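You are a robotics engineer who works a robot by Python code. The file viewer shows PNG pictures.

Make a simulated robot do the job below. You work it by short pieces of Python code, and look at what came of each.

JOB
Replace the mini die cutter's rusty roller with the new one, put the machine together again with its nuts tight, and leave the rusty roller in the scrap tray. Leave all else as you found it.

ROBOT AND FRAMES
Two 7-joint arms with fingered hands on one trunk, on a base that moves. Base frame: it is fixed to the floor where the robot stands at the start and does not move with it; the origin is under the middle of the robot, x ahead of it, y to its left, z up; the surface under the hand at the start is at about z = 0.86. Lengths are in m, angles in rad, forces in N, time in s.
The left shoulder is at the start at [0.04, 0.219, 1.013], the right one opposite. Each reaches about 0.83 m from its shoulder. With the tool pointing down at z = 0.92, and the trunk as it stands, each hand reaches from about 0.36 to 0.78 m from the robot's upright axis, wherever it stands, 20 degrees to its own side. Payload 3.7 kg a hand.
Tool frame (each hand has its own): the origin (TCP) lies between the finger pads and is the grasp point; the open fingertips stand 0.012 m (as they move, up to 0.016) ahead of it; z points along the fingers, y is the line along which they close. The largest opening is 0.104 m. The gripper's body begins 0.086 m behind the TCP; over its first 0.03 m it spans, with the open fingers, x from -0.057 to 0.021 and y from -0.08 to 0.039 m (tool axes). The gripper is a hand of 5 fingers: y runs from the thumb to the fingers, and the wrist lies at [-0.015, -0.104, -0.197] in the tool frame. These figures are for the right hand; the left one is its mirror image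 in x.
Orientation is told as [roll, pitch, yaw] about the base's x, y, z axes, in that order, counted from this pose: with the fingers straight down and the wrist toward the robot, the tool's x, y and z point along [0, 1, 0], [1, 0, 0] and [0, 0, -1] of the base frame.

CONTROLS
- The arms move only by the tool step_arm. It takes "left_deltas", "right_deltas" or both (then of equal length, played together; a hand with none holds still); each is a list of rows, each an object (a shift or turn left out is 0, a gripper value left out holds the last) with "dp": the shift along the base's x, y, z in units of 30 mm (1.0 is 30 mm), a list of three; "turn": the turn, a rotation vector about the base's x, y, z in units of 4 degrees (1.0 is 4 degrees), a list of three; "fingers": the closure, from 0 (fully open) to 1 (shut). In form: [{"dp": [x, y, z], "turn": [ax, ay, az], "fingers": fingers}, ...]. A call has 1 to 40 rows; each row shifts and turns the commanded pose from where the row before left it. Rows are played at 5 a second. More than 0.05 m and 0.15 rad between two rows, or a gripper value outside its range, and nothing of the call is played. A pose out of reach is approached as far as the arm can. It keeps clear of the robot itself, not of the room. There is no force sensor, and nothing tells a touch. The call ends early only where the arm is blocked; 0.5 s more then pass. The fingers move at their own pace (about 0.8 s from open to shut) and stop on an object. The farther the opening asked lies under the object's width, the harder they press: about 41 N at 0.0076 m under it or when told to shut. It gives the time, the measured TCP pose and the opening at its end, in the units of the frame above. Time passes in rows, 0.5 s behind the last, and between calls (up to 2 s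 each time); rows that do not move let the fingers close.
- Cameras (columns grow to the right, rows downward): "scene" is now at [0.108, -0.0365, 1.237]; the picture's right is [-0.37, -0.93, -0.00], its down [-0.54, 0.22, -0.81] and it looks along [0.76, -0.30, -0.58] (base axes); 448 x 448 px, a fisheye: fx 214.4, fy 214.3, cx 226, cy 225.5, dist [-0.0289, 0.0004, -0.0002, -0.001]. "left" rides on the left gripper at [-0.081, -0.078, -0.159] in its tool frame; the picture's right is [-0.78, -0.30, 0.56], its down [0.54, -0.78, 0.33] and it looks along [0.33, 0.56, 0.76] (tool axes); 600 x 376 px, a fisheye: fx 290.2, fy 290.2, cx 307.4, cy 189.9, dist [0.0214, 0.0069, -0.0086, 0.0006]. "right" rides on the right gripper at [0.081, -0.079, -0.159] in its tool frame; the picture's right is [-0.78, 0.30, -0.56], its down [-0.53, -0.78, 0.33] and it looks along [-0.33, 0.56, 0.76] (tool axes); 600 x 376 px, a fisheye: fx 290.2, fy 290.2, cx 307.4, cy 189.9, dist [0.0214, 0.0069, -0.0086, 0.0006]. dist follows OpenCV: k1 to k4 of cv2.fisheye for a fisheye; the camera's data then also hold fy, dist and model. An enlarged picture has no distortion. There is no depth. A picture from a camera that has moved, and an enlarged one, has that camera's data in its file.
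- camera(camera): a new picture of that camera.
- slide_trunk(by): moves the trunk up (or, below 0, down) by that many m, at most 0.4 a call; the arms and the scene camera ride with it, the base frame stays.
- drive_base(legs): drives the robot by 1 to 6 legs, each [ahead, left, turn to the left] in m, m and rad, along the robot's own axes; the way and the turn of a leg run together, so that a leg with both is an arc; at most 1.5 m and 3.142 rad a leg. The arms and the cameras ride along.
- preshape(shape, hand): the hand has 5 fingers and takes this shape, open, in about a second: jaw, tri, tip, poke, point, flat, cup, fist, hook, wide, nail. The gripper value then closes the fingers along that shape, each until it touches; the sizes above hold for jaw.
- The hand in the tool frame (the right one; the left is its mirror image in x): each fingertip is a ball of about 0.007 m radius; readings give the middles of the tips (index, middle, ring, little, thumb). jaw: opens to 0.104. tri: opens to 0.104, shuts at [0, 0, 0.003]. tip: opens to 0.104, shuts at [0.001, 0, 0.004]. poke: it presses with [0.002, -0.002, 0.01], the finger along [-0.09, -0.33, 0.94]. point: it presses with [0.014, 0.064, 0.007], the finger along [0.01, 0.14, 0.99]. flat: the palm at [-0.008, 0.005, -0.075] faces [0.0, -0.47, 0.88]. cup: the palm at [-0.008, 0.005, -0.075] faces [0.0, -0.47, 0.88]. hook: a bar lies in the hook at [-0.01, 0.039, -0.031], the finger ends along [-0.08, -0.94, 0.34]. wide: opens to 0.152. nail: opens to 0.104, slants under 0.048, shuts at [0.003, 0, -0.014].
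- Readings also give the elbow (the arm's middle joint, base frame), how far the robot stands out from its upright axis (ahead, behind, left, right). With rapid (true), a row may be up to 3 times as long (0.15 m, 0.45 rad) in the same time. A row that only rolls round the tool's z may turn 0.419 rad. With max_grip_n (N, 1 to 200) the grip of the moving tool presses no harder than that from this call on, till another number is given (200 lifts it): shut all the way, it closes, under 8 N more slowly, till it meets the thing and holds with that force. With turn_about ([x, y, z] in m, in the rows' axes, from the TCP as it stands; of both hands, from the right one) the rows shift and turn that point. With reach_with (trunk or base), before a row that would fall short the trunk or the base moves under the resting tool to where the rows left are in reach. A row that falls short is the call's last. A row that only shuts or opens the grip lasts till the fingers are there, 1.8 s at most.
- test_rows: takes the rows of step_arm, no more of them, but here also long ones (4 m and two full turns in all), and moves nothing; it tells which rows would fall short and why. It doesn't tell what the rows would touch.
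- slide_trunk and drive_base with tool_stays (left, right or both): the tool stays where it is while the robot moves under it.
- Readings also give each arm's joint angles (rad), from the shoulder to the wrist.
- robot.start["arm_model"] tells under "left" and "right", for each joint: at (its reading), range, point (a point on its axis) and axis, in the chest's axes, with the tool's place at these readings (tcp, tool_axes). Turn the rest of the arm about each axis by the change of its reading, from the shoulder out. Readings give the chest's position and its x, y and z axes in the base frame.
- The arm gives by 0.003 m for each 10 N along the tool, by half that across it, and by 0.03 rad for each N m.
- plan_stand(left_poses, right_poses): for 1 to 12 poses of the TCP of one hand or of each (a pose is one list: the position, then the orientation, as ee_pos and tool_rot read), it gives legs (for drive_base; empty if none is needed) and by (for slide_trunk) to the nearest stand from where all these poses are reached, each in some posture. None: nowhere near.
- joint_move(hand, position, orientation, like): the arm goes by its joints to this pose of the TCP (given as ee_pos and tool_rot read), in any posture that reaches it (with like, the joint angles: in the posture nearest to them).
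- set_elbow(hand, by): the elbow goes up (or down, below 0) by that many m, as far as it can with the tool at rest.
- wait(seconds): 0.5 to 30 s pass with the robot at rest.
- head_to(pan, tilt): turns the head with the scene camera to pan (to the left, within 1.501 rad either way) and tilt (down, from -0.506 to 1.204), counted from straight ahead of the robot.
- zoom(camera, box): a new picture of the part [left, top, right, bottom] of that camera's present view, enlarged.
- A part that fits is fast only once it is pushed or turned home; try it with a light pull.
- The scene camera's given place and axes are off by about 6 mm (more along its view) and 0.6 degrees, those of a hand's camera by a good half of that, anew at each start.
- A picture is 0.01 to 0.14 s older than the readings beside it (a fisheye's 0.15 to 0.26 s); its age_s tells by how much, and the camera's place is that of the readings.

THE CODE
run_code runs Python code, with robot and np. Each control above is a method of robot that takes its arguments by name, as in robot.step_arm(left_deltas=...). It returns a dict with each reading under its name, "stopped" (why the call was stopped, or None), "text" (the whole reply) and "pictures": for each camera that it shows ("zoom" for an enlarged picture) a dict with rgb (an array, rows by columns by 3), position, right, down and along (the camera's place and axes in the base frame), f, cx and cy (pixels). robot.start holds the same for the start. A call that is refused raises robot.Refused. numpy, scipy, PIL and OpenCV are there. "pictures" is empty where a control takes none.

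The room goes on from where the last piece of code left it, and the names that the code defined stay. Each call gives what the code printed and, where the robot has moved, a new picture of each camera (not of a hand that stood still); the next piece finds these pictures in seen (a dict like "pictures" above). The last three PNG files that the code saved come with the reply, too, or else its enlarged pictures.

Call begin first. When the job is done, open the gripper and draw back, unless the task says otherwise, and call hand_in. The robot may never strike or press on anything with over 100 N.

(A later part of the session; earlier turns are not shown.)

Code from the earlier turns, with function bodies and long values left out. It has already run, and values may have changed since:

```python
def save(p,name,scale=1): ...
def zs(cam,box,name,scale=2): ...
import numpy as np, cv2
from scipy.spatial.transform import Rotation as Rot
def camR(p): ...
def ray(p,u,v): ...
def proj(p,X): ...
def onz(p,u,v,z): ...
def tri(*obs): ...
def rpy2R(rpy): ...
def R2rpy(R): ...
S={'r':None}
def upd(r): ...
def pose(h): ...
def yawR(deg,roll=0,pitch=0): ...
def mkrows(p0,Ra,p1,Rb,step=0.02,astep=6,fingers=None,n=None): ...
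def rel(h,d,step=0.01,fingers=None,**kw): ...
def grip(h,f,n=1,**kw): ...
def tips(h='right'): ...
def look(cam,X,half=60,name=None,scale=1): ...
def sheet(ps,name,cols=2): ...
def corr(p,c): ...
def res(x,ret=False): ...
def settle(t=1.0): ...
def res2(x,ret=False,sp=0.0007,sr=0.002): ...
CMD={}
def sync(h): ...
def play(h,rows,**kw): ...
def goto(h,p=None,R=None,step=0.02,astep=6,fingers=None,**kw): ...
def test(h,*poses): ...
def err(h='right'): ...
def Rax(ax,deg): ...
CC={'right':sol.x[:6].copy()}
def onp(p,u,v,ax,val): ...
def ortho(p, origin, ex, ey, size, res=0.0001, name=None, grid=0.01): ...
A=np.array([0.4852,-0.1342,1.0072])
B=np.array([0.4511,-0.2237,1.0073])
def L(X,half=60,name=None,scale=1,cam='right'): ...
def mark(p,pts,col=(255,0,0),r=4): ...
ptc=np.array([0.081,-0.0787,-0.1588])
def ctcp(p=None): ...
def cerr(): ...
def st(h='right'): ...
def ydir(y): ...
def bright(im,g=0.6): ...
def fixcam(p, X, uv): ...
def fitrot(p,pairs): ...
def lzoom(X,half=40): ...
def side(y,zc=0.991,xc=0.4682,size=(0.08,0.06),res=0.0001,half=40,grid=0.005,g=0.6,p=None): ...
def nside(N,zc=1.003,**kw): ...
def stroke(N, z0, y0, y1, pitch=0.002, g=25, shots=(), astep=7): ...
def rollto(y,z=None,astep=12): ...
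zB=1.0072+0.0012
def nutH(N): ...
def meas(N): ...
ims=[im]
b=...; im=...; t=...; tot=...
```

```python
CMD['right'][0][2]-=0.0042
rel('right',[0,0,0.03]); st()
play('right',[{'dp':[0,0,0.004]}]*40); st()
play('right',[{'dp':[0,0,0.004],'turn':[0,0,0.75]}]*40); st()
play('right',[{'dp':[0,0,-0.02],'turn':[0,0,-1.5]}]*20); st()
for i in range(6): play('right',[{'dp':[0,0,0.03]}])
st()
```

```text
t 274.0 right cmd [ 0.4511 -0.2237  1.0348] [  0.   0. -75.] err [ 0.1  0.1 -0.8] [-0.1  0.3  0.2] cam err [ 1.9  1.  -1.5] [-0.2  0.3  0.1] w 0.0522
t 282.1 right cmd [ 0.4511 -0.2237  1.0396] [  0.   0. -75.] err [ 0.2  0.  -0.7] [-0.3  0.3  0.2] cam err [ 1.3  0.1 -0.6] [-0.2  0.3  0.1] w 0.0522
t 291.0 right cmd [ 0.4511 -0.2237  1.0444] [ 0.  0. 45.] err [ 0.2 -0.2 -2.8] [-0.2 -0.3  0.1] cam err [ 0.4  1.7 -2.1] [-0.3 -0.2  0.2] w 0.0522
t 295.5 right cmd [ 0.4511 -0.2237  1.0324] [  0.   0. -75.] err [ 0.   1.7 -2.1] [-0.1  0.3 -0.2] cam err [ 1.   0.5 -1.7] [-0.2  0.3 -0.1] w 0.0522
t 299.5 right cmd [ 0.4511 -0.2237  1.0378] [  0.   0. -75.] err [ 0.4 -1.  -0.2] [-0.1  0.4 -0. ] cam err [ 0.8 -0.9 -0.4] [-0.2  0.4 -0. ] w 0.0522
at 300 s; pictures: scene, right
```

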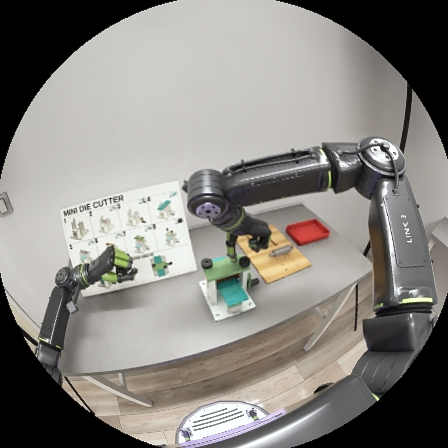

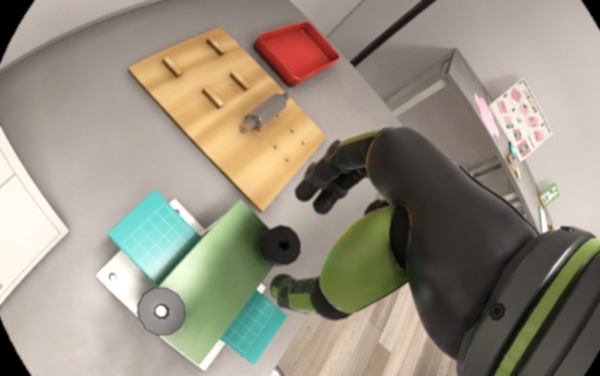

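```python
def mkrows(p0,Ra,p1,Rb,step=0.02,astep=6,fingers=None,n=None):
    dp=np.asarray(p1,float)-p0; rv=Rot.from_matrix(Rb@Ra.T).as_rotvec()
    if n is None: n=int(max(1,np.ceil(np.linalg.norm(dp)/step),np.ceil(np.degrees(np.linalg.norm(rv))/astep)))
    rows=[]; done=np.zeros(3)
    for i in range(n):
        c=np.round(dp*(i+1)/n/0.03,2); d=np.round(c-done,2); done=c
        row={'dp':[float(x) for x in d],'turn':[float(x) for x in np.degrees(rv)/n/4]}
        if fingers is not None: row['fingers']=float(fingers)
        rows.append(row)
    return rows
EL=[]
def logerr():
    e=(err()[0]+cerr()[0])/2; EL.append(e); return e
CMD['right'][0]+=np.array([0.5,0.2,-0.8])/1000
P=0.0012
for k in range(3):
    z0=1.0072+tot/360*P-0.002
    goto('right',[B[0],B[1],z0],step=0.008); e0=logerr()
    stroke(B,z0,-75,165,pitch=P); e1=logerr(); tot+=240
    grip('right',0.5); rollto(0); e2=logerr(); t,b,im=meas(B); print(tot,round(b-t,1),e0.round(1),e1.round(1),e2.round(1)); ims.append(im); rollto(-75)
sheet(ims[-4:],'a.png')
```

```text
1440 403.7 [ 0.5 -0.2 -0.5] [-1.4 -2.1 -1.2] [-0.6 -0.2 -1.2]
1680 401.9 [ 0.4 -0.6 -0.2] [-0.9  1.  -0.3] [-0.6  0.7  0.6]
1920 403.2 [ 0.2  0.8 -1.5] [-0.7  0.1 -0.3] [ 0.2  1.8 -0.3]
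at 354 s; pictures: scene, right, a.png
```

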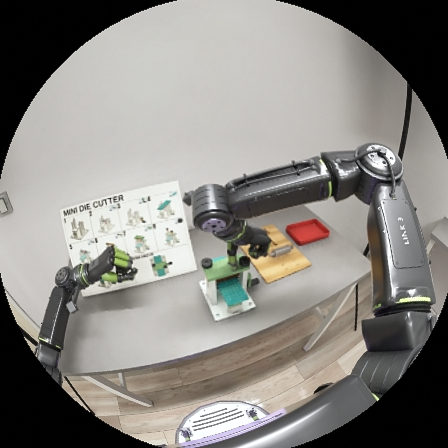

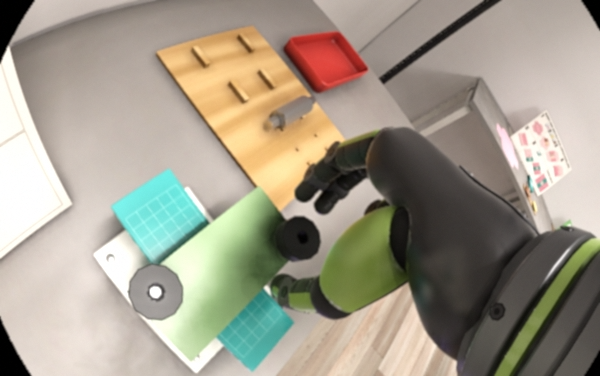

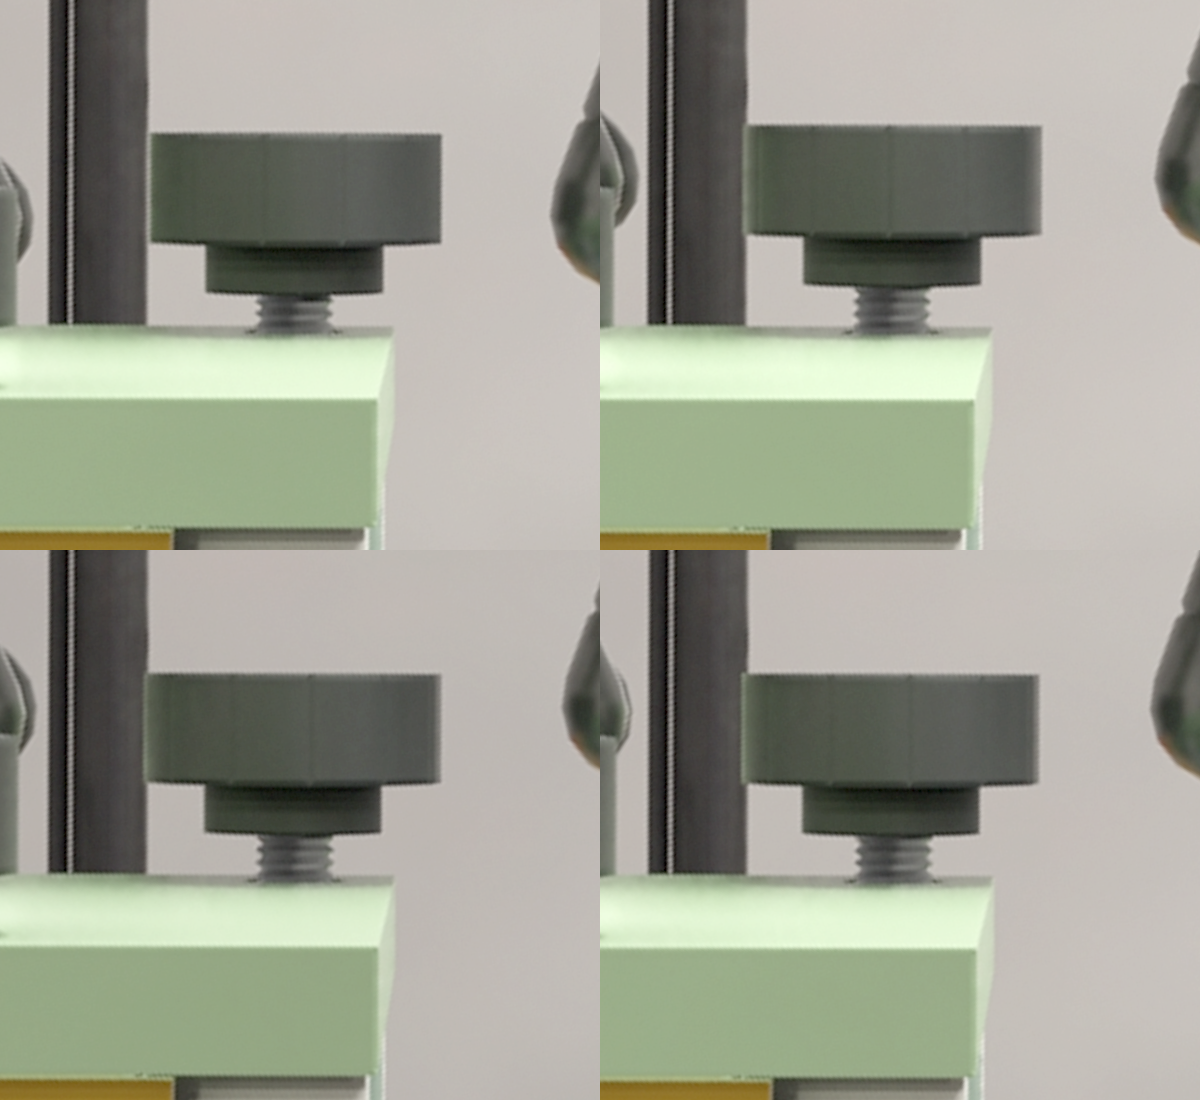

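```python
settle(); st()
rollto(0); goto('right',[B[0],B[1],1.0120-0.0025]); settle(); st()
i0=nside(B)
grip('right',1,max_grip_n=20); settle(0.5); i1=nside(B)
rel('right',[0,0,0.003],step=0.001); settle(0.5); st(); i2=nside(B)
sheet([i0,i1,i2],'a.png')
```

```text
t 354.9 right cmd [ 0.451  -0.2238  1.0115] [  0.   0. -75.] err [-0.1  0.7 -1.5] [-0.1  0.3  0.6] cam err [-0.9 -0.4 -1.7] [0.  0.3 0.6] w 0.0519
t 358.3 right cmd [ 0.451  -0.2238  1.0094] [-0.  0. -0.] err [-0.2 -1.3 -1.5] [-0.1 -0.1  0.1] cam err [ 0.1 -0.2 -1.1] [-0.   0.1  0.2] w 0.0519
t 361.9 right cmd [ 0.451  -0.2238  1.0124] [-0.  0. -0.] err [ 0.6  0.2 -2.4] [-0.1 -0.1  0.1] cam err [ 1.7 -1.2 -1.2] [-0.1 -0.1  0.2] w 0.017
at 362 s; pictures: scene, right, a.png
```

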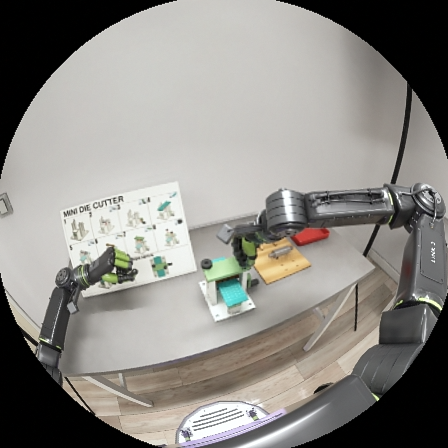

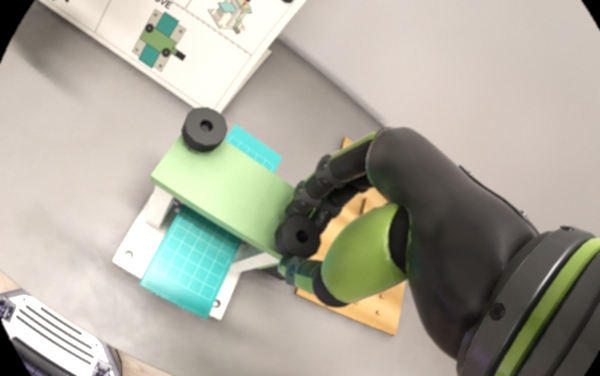

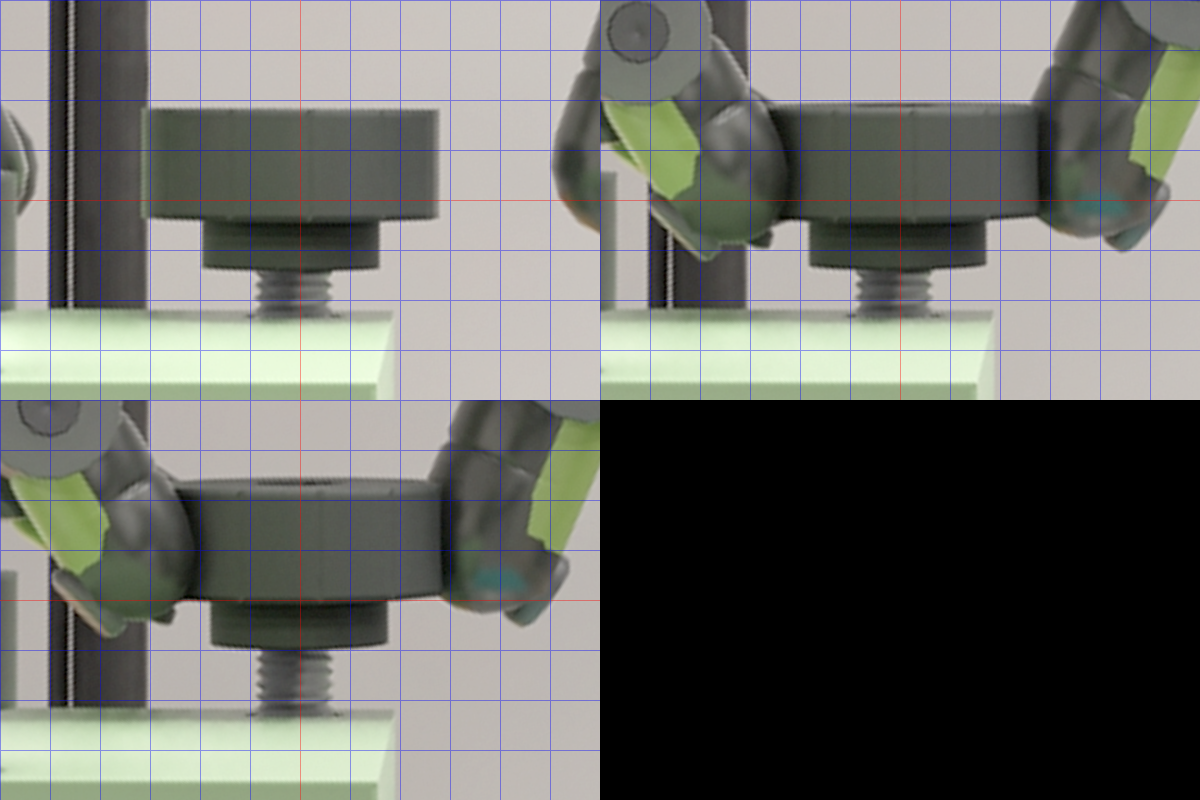

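```python
rel('right',[0,0,0.006],step=0.001); settle(0.5); st(); i0=nside(B,zc=1.008)
rel('right',[0,0,0.006],step=0.001); settle(0.5); st(); i1=nside(B,zc=1.014)
p=L(CMD['right'][0],55); print(np.array(S['r']['right_fingertips'])[[0,1,4]])
sheet([i0,i1,bright(mark(p,[CMD['right'][0]+[0,0,0.0037]]))],'a.png')
```

```text
t 364.0 right cmd [ 0.451  -0.2238  1.0184] [-0.  0. -0.] err [-0.1  0.2 -0.3] [-0.1 -0.1  0.1] cam err [ 0.8 -0.6 -0.8] [-0.  -0.1  0.2] w 0.0177
t 365.9 right cmd [ 0.451  -0.2238  1.0244] [-0.  0. -0.] err [-0.1  0.8 -1.8] [-0.1 -0.1  0.1] cam err [ 1.1  1.4 -3.3] [ 0.1 -0.   0.2] w 0.0174
[[ 0.009   0.0161  0.0041]
 [-0.0083  0.0128  0.0033]
 [-0.0011 -0.0193  0.002 ]]
at 366 s; pictures: scene, right, a.png
```

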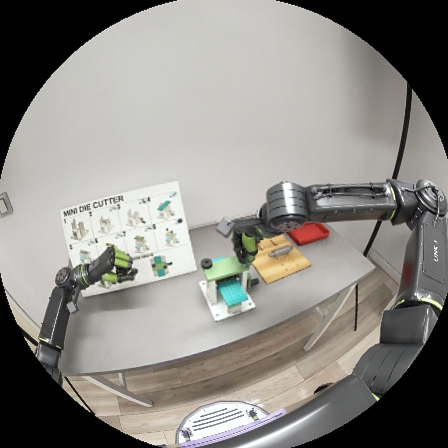

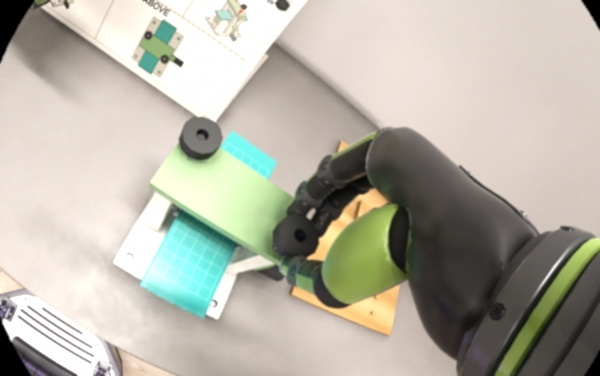

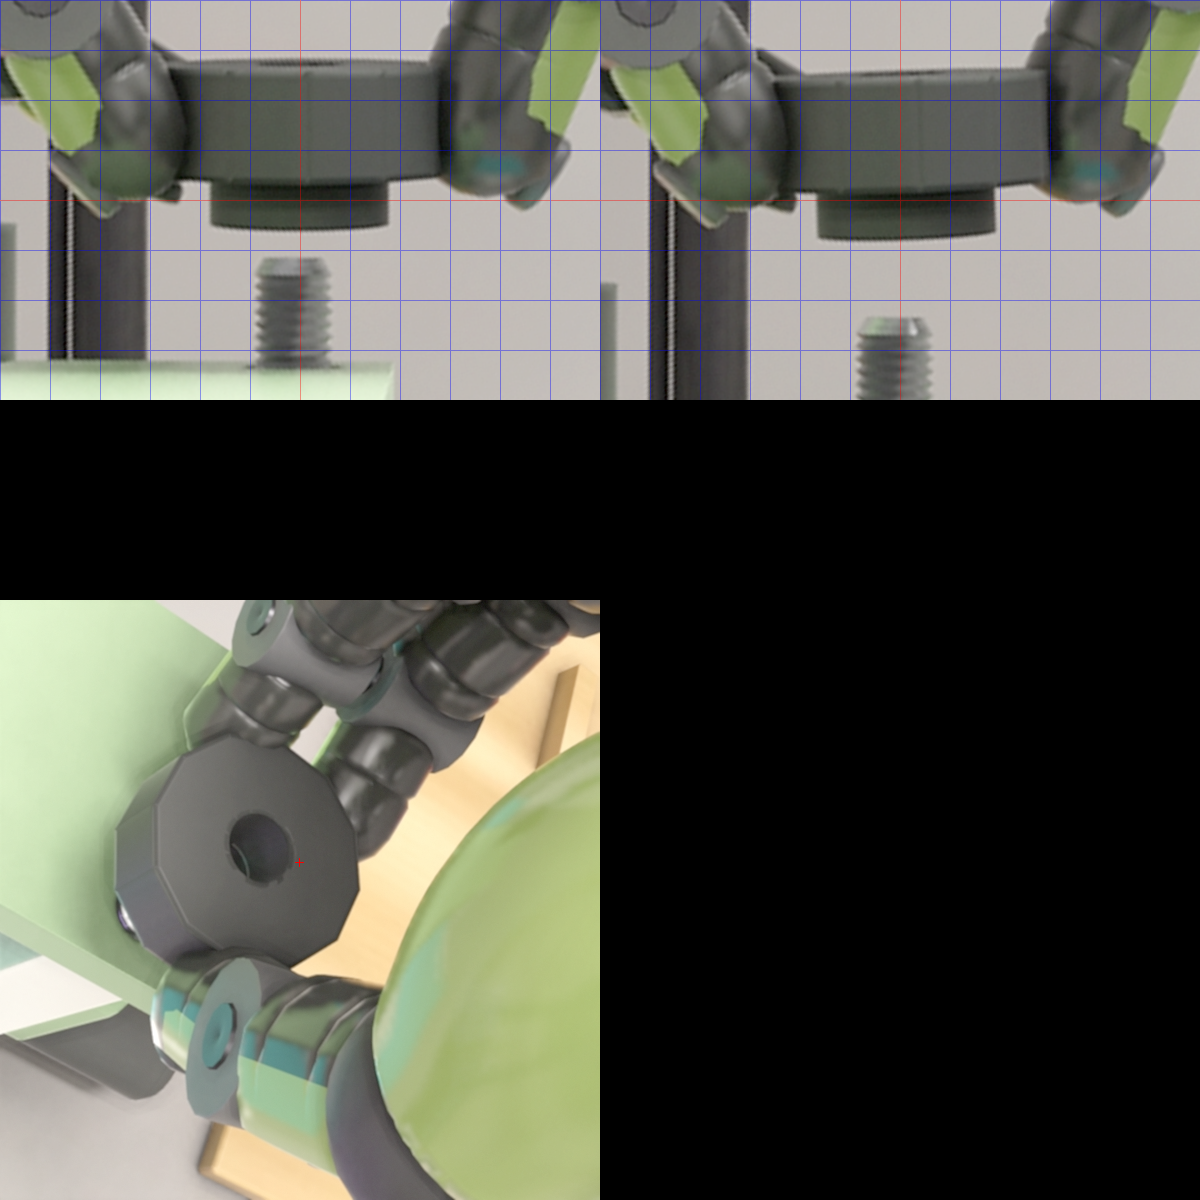

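```python
def L(X,half=60,name=None,scale=1,w=0.5):
    p=look('right',X,half,name,scale)
    pc,R=ctcp(p); pr,_=pose('right')
    est=w*CMD['right'][0]+(1-w)*(pc+pr)/2
    p['position']=est+R@ptc; p['tcp']=est; p['Rt']=R
    return corr(p,CC['right'])
goto('right',[B[0],B[1],1.05],step=0.01)
W={}
for k,(Pp,y) in enumerate((([0.56,-0.40,1.03],0),([0.53,-0.50,1.03],60),([0.50,-0.42,1.02],-40))):
    goto('right',Pp,yawR(y),step=0.015); settle(); st(); W[k]=L([0.53,-0.40,0.87],120)
S['yaw']=-40
sheet([W[k] for k in range(3)],'a.png')
```

```text
t 371.9 right cmd [ 0.5599 -0.3999  1.0301] [-0.  0. -0.] err [-0.4 -0.9 -0.7] [-0.1 -0.1  0.1] cam err [-0.5  0.1 -0.4] [ 0.  -0.1  0.1] w 0.0173
t 375.4 right cmd [ 0.5299 -0.5001  1.0301] [-0.  0. 60.] err [ 1.5 -0.2 -1.2] [0.  0.  0.3] cam err [ 0.4 -0.7 -1.6] [0.  0.1 0.4] w 0.0165
t 380.2 right cmd [ 0.4999 -0.42    1.0199] [  0.   0. -40.] err [0.7 1.1 0.6] [-0.   0.   0.5] cam err [0.4 0.9 0.2] [-0.1 -0.   0.6] w 0.0168
at 380 s; pictures: scene, right, a.png
```

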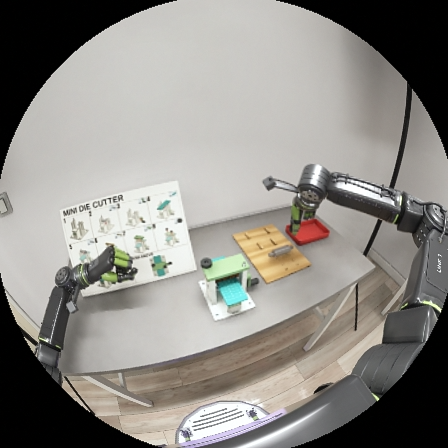

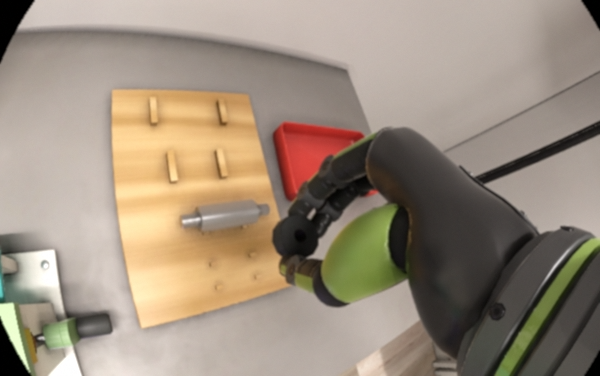

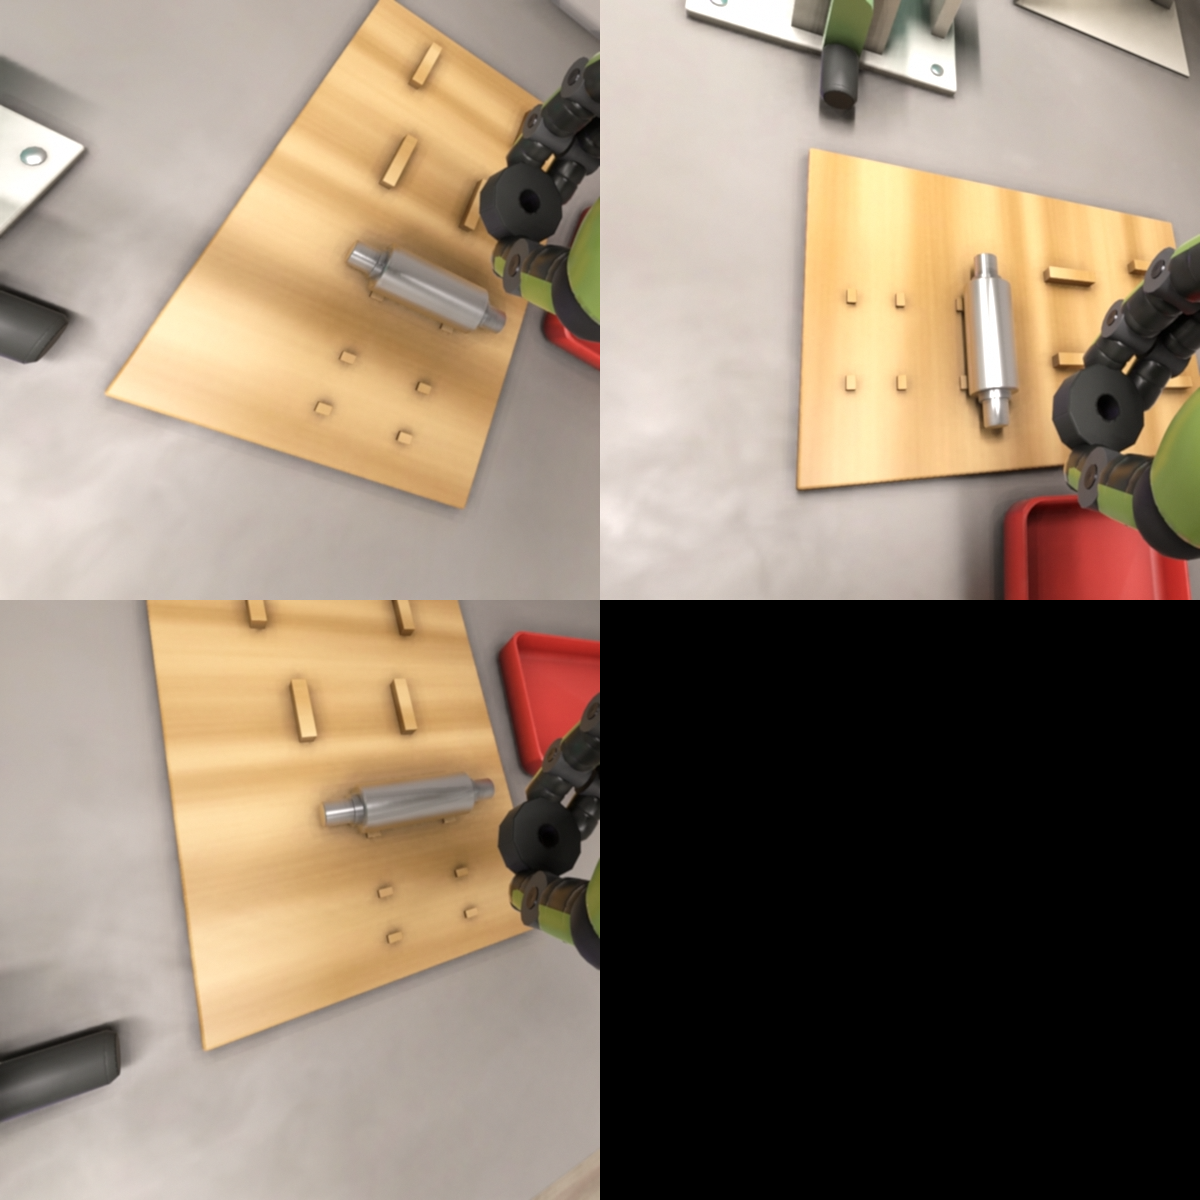

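```python
print('NL',tri((W[0],106,392),(W[1],210,149),(W[2],204,450)))
print('NR',tri((W[0],465,506),(W[1],198,488)))
print('chock',tri((W[0],348,356),(W[1],300,299),(W[2],387,290)))
print('rail near end top',tri((W[0],388,180),(W[1],448,272),(W[2],308,136)))
print('rail far end top',tri((W[0],412,136),(W[1],493,276),(W[2],299,79)))
ims=[ortho(W[k],[0.54,-0.40,0.864],[0,-1,0],[1,0,0],(0.2,0.3),0.0004,grid=0.02) for k in (0,1,2)]
sheet(ims,'a.png',cols=3)
```

```text
NL (array([ 0.4554, -0.314 ,  0.8679]), array([0.001 , 0.0005, 0.0005]))
NR (array([ 0.458 , -0.5029,  0.8691]), array([0.0011, 0.0011]))
chock (array([ 0.5037, -0.4039,  0.873 ]), array([0.0008, 0.0009, 0.0005]))
rail near end top (array([ 0.5988, -0.3764,  0.8765]), array([0.0017, 0.0014, 0.0005]))
rail far end top (array([ 0.6326, -0.3761,  0.8791]), array([0.001 , 0.0012, 0.0004]))
at 380 s; pictures: a.png
```

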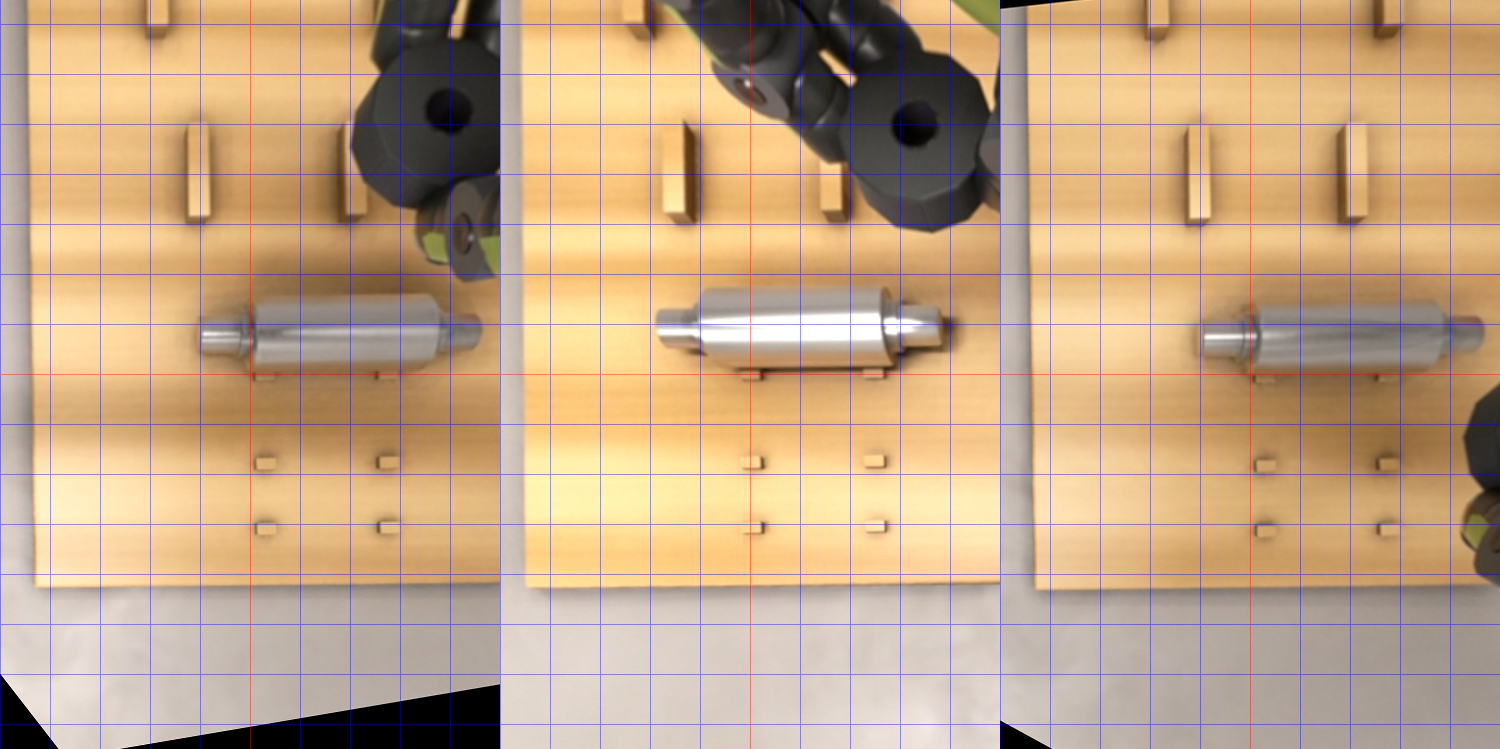

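```python
CMD['right'][0][2]-=0.0009; CMD['right'][1]=Rax([0,0,1],0.25)@CMD['right'][1]
N1=np.array([0.487,-0.345,0.868])
goto('right',[N1[0],N1[1],1.0],yawR(0),step=0.015); S['yaw']=0
goto('right',[N1[0],N1[1],0.90],step=0.012); goto('right',[N1[0],N1[1],0.885],step=0.003); settle(0.5); st()
a=look('scene',N1,25); b=L(N1+[0,0,0.01],55)
goto('right',[N1[0],N1[1],0.8808],step=0.001); settle(0.5); st()
c=look('scene',N1,25); d=L(N1+[0,0,0.01],55)
sheet([bright(cv2.resize(a['rgb'],(600,600))),bright(b['rgb']),bright(cv2.resize(c['rgb'],(600,600))),bright(d['rgb'])],'a.png')
```

```text
t 386.0 right cmd [ 0.487  -0.345   0.8849] [-0.  0. -0.] err [-0.3 -0.2  0.4] [-0.1  0.1  0.1] cam err [1.2 0.9 1. ] [-0.2 -0.1  0.2] w 0.017
t 387.9 right cmd [ 0.487  -0.345   0.8807] [-0.  0. -0.] err [-0.2  1.1  1.4] [-0.1 -0.1  0.2] cam err [1.9 0.  0.8] [-0.2 -0.1  0.4] w 0.017
at 388 s; pictures: scene, right, a.png
```

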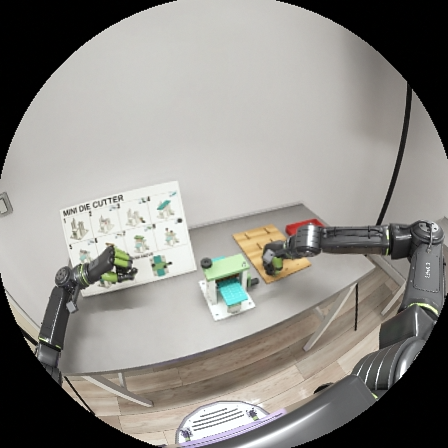

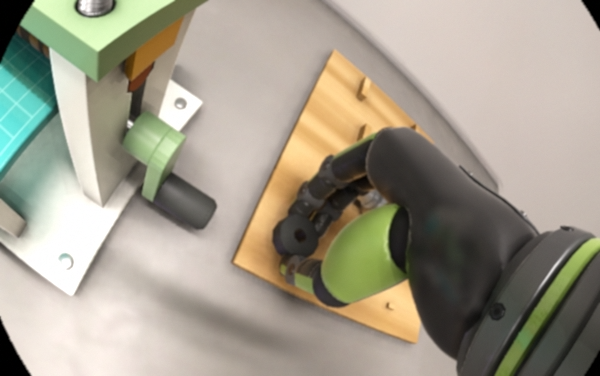

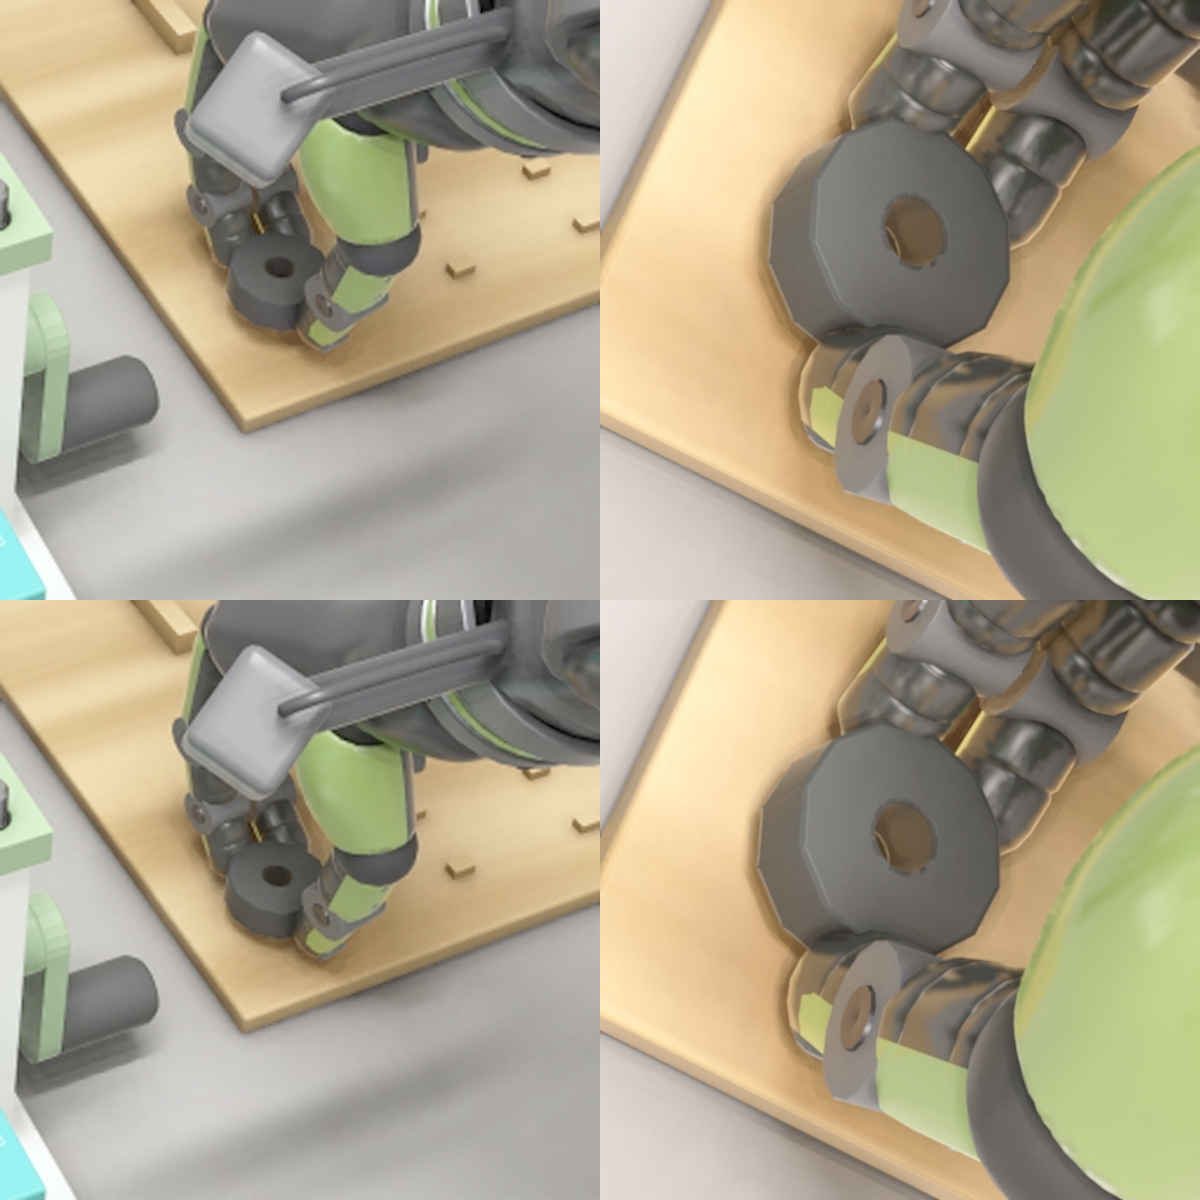

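```python
rel('right',[0,0,-0.0012],step=0.0006); settle(0.5); st()
d=L(N1+[0,0,0.01],55)
play('right',[{'fingers':f} for f in (0.82,0.78,0.74,0.70,0.64,0.55)]); settle(0.5); st()
e=L(N1+[0,0,0.01],55)
goto('right',[N1[0],N1[1],0.93],step=0.01); settle(0.5)
f_=L(N1+[0,0,0.01],55)
sheet([bright(d['rgb']),bright(e['rgb']),bright(mark(f_,[N1+[0,0,0.016]]))],'a.png')
```

```text
t 389.0 right cmd [ 0.487  -0.345   0.8795] [-0.  0. -0.] err [-0.4 -0.   1.7] [-0.3 -0.3  0.3] cam err [ 0.4 -0.1  1. ] [-0.2 -0.2  0.3] w 0.0169
t 391.8 right cmd [ 0.487  -0.345   0.8795] [-0.  0. -0.] err [-0.7  1.2 -0.1] [-0.3 -0.1  0.3] cam err [ 0.2 -0.1  1.3] [-0.2 -0.1  0.2] w 0.0484
at 394 s; pictures: scene, right, a.png
```

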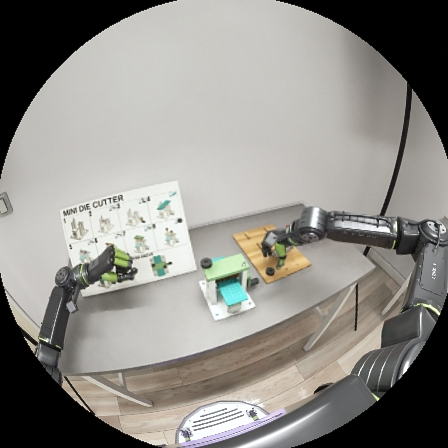

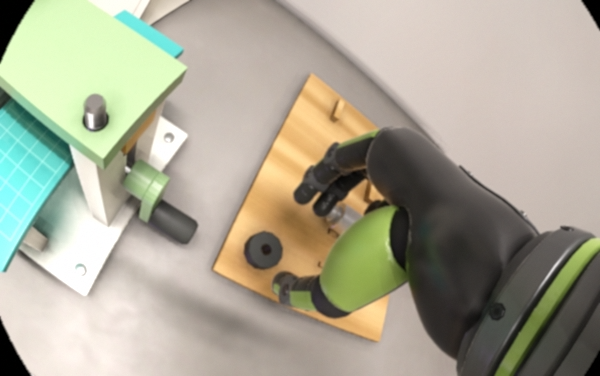

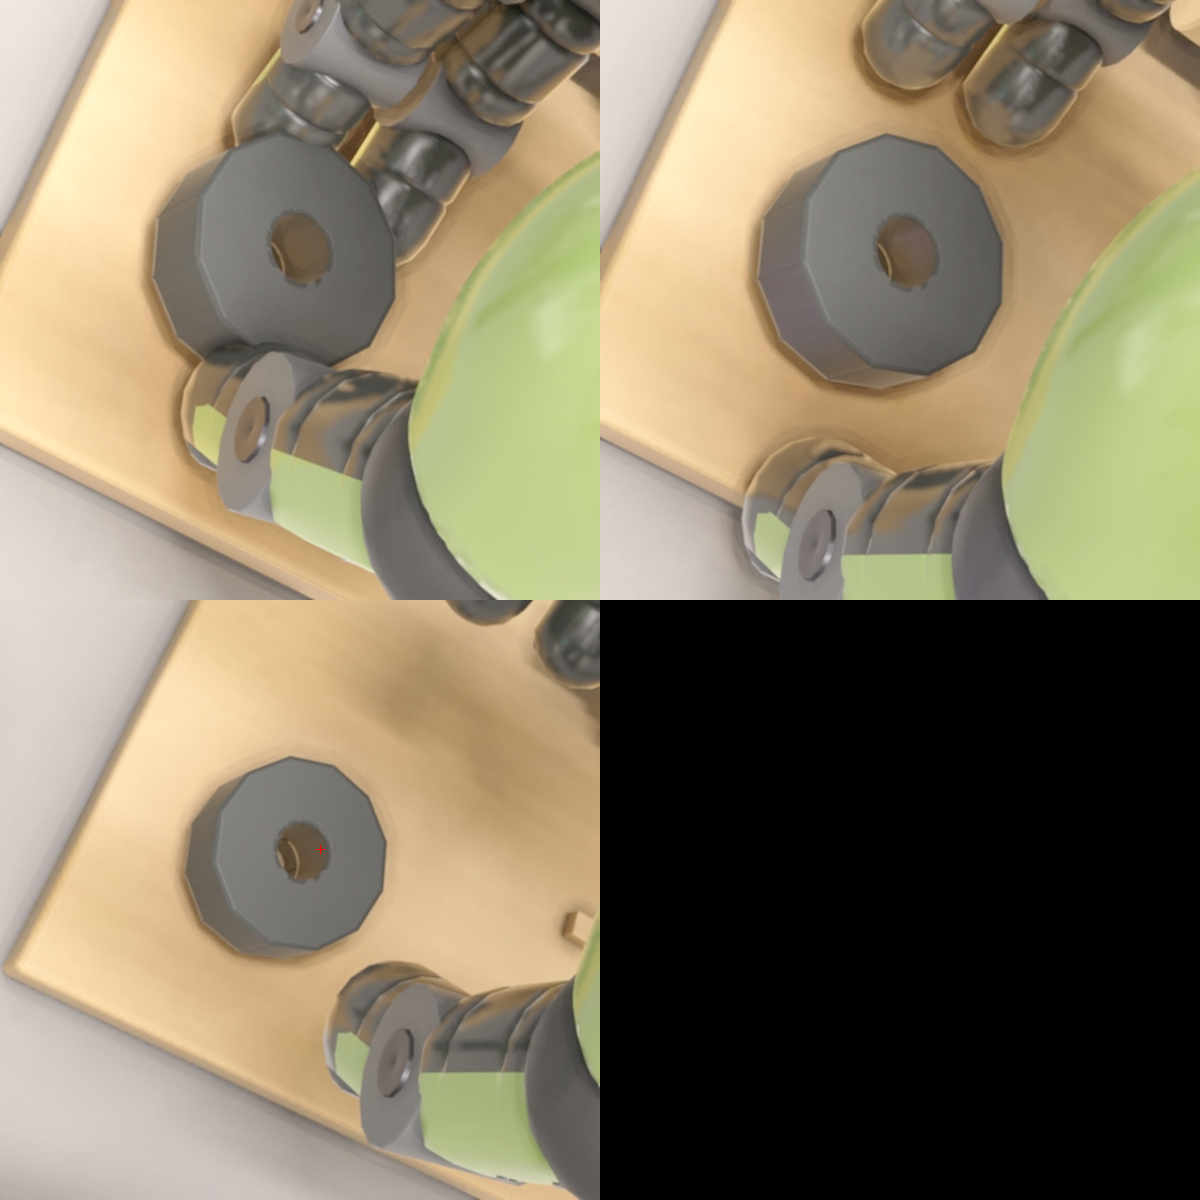

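```python
N1top=onz(f_,303,251,0.884); print(N1top)
goto('right',[N1[0],N1[1],1.06],step=0.02)
goto('right',[A[0],A[1],1.06],yawR(0)); S['yaw']=0; settle(0.5); st()
goto('right',[A[0],A[1],1.0047],step=0.008,fingers=0.5); settle(0.5); st()
t,b,im=meas(A); print(t,b,b-t); ims=[im]; A0=b-t
p=L(A,55); ims.append(bright(mark(p,[A])))
rollto(-75); settle(0.5); st()
tot=0
for k in range(2):
    z0=1.0072+tot/360*P-0.0025
    goto('right',[A[0],A[1],z0],step=0.008); e0=logerr()
    stroke(A,z0,-75,165,pitch=P); e1=logerr(); tot+=240
    grip('right',0.5); rollto(0); e2=logerr(); t,b,im=meas(A); print(tot,round(b-t-A0,1),e0.round(1),e1.round(1),e2.round(1)); ims.append(im); rollto(-75)
sheet(ims,'a.png')
```

```text
[ 0.4854 -0.3425  0.884 ]
t 399.7 right cmd [ 0.4852 -0.1341  1.0601] [-0.  0. -0.] err [-1.2  0.2 -0.1] [-0.3 -0.1  0.2] cam err [ 0.5  2.1 -0.4] [-0.2 -0.1  0.2] w 0.0479
t 402.0 right cmd [ 0.4852 -0.1341  1.0046] [-0.  0. -0.] err [-1.9  0.6  0.6] [-0.2 -0.   0.4] cam err [-0.2  0.6  0.3] [-0.3  0.1  0.2] w 0.0512
174.10325404653597 445.20885131173884 271.10559726520285
t 404.4 right cmd [ 0.4852 -0.1341  1.0046] [  0.   0. -75.] err [-0.9  1.3 -0.3] [-0.4  0.4  0.2] cam err [ 2.3  1.5 -0.1] [-0.4  0.4  0.3] w 0.0513
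240 6.9 [ 0.6  1.2 -0.2] [0.5 2.  0.7] [0.6 0.1 0.4]
480 15.3 [-0.8 -0.3  1.6] [1.  1.9 0.2] [0.1 2.  0.2]
at 439 s; pictures: scene, right, a.png
```

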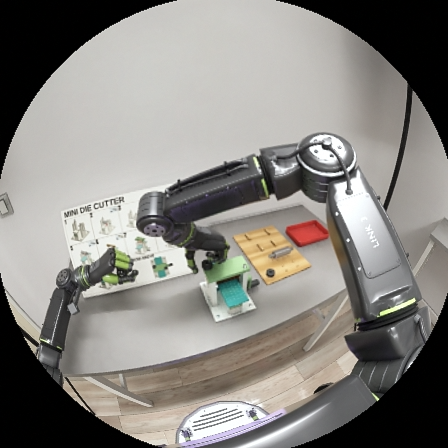

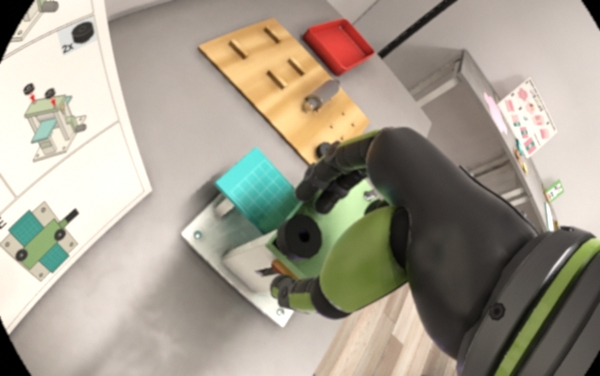

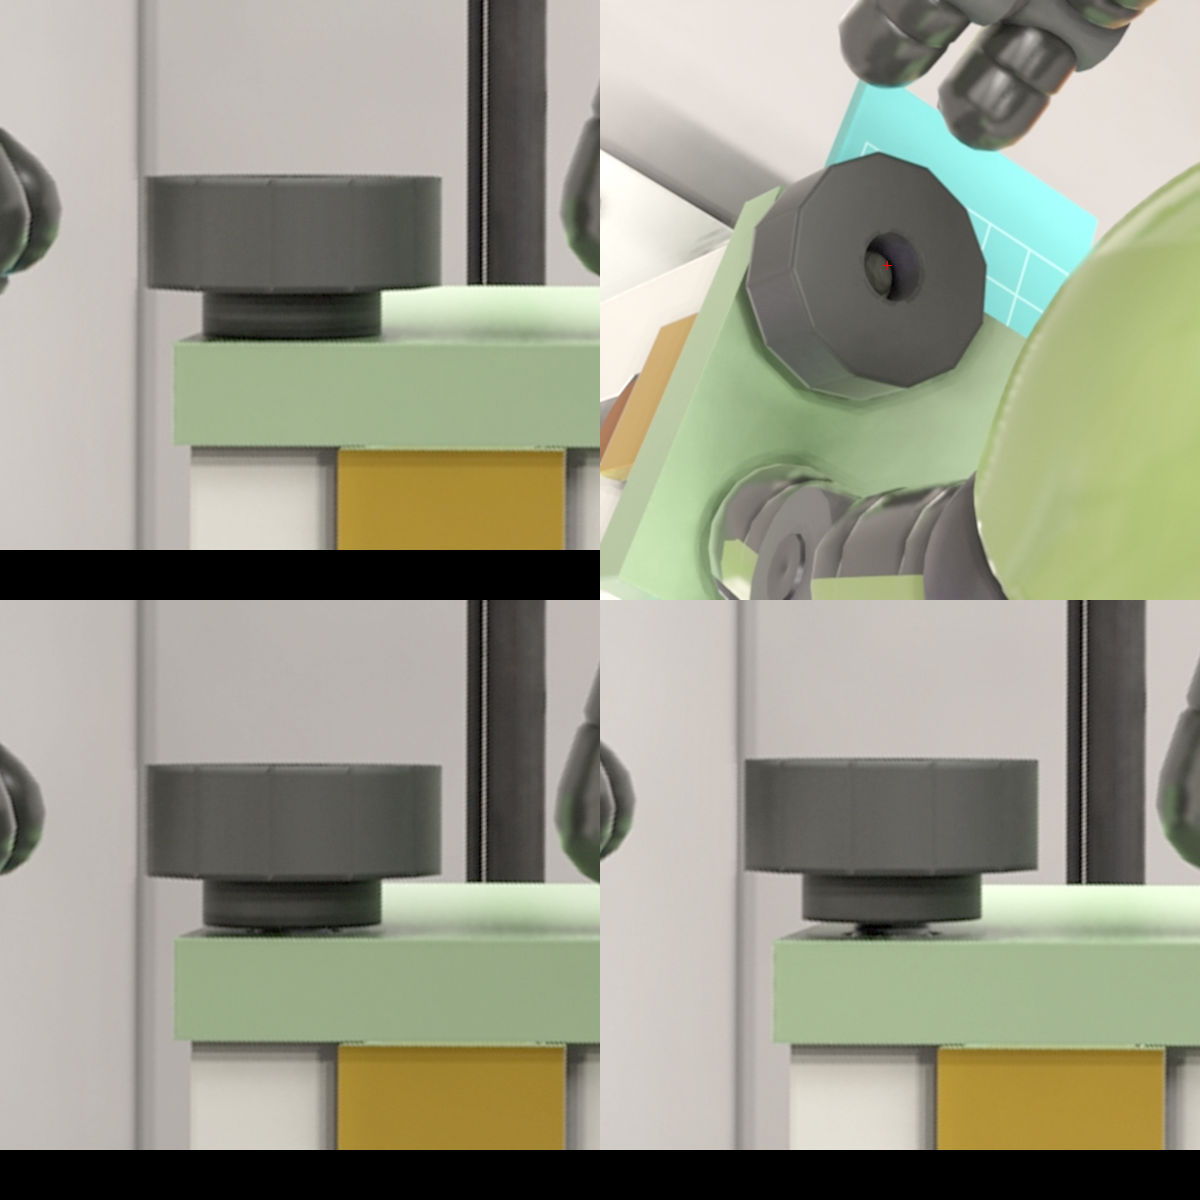

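```python
CMD['right'][0]+=np.array([0.2,0.9,0.3])/1000
ims=[]
for k in range(5):
    z0=min(1.0072+tot/360*P,1.012)-0.0025
    goto('right',[A[0],A[1],z0],step=0.008); e0=logerr()
    stroke(A,z0,-75,165,pitch=P if k<4 else 0.0005,g=15); e1=logerr(); tot+=240
    grip('right',0.5); rollto(0); e2=logerr(); t,b,im=meas(A); print(tot,round(b-t-A0,1),e0.round(1),e1.round(1),e2.round(1)); ims.append(im)
    if k<4: rollto(-75)
sheet(ims[-4:],'a.png')
```

```text
720 23.1 [ 0.  -1.3 -0.9] [-0.3 -1.2  0.3] [ 0.6 -0.5 -0. ]
960 30.8 [ 0.   0.4 -0.1] [-0.5 -0.1 -0.6] [-0.3 -0.4 -0.9]
1200 38.7 [-0.5 -0.6 -0.2] [-0.5  1.5  0.9] [ 1.2 -0.2  0.2]
1440 47.0 [-0.2  0.3 -0.1] [-0.5 -0.  -0.2] [ 0.  -0.4 -0.8]
1680 47.1 [-0.1  0.6 -0.6] [-0.3  1.7 -0.6] [ 0.4 -0.4 -0.2]
at 523 s; pictures: scene, right, a.png
```

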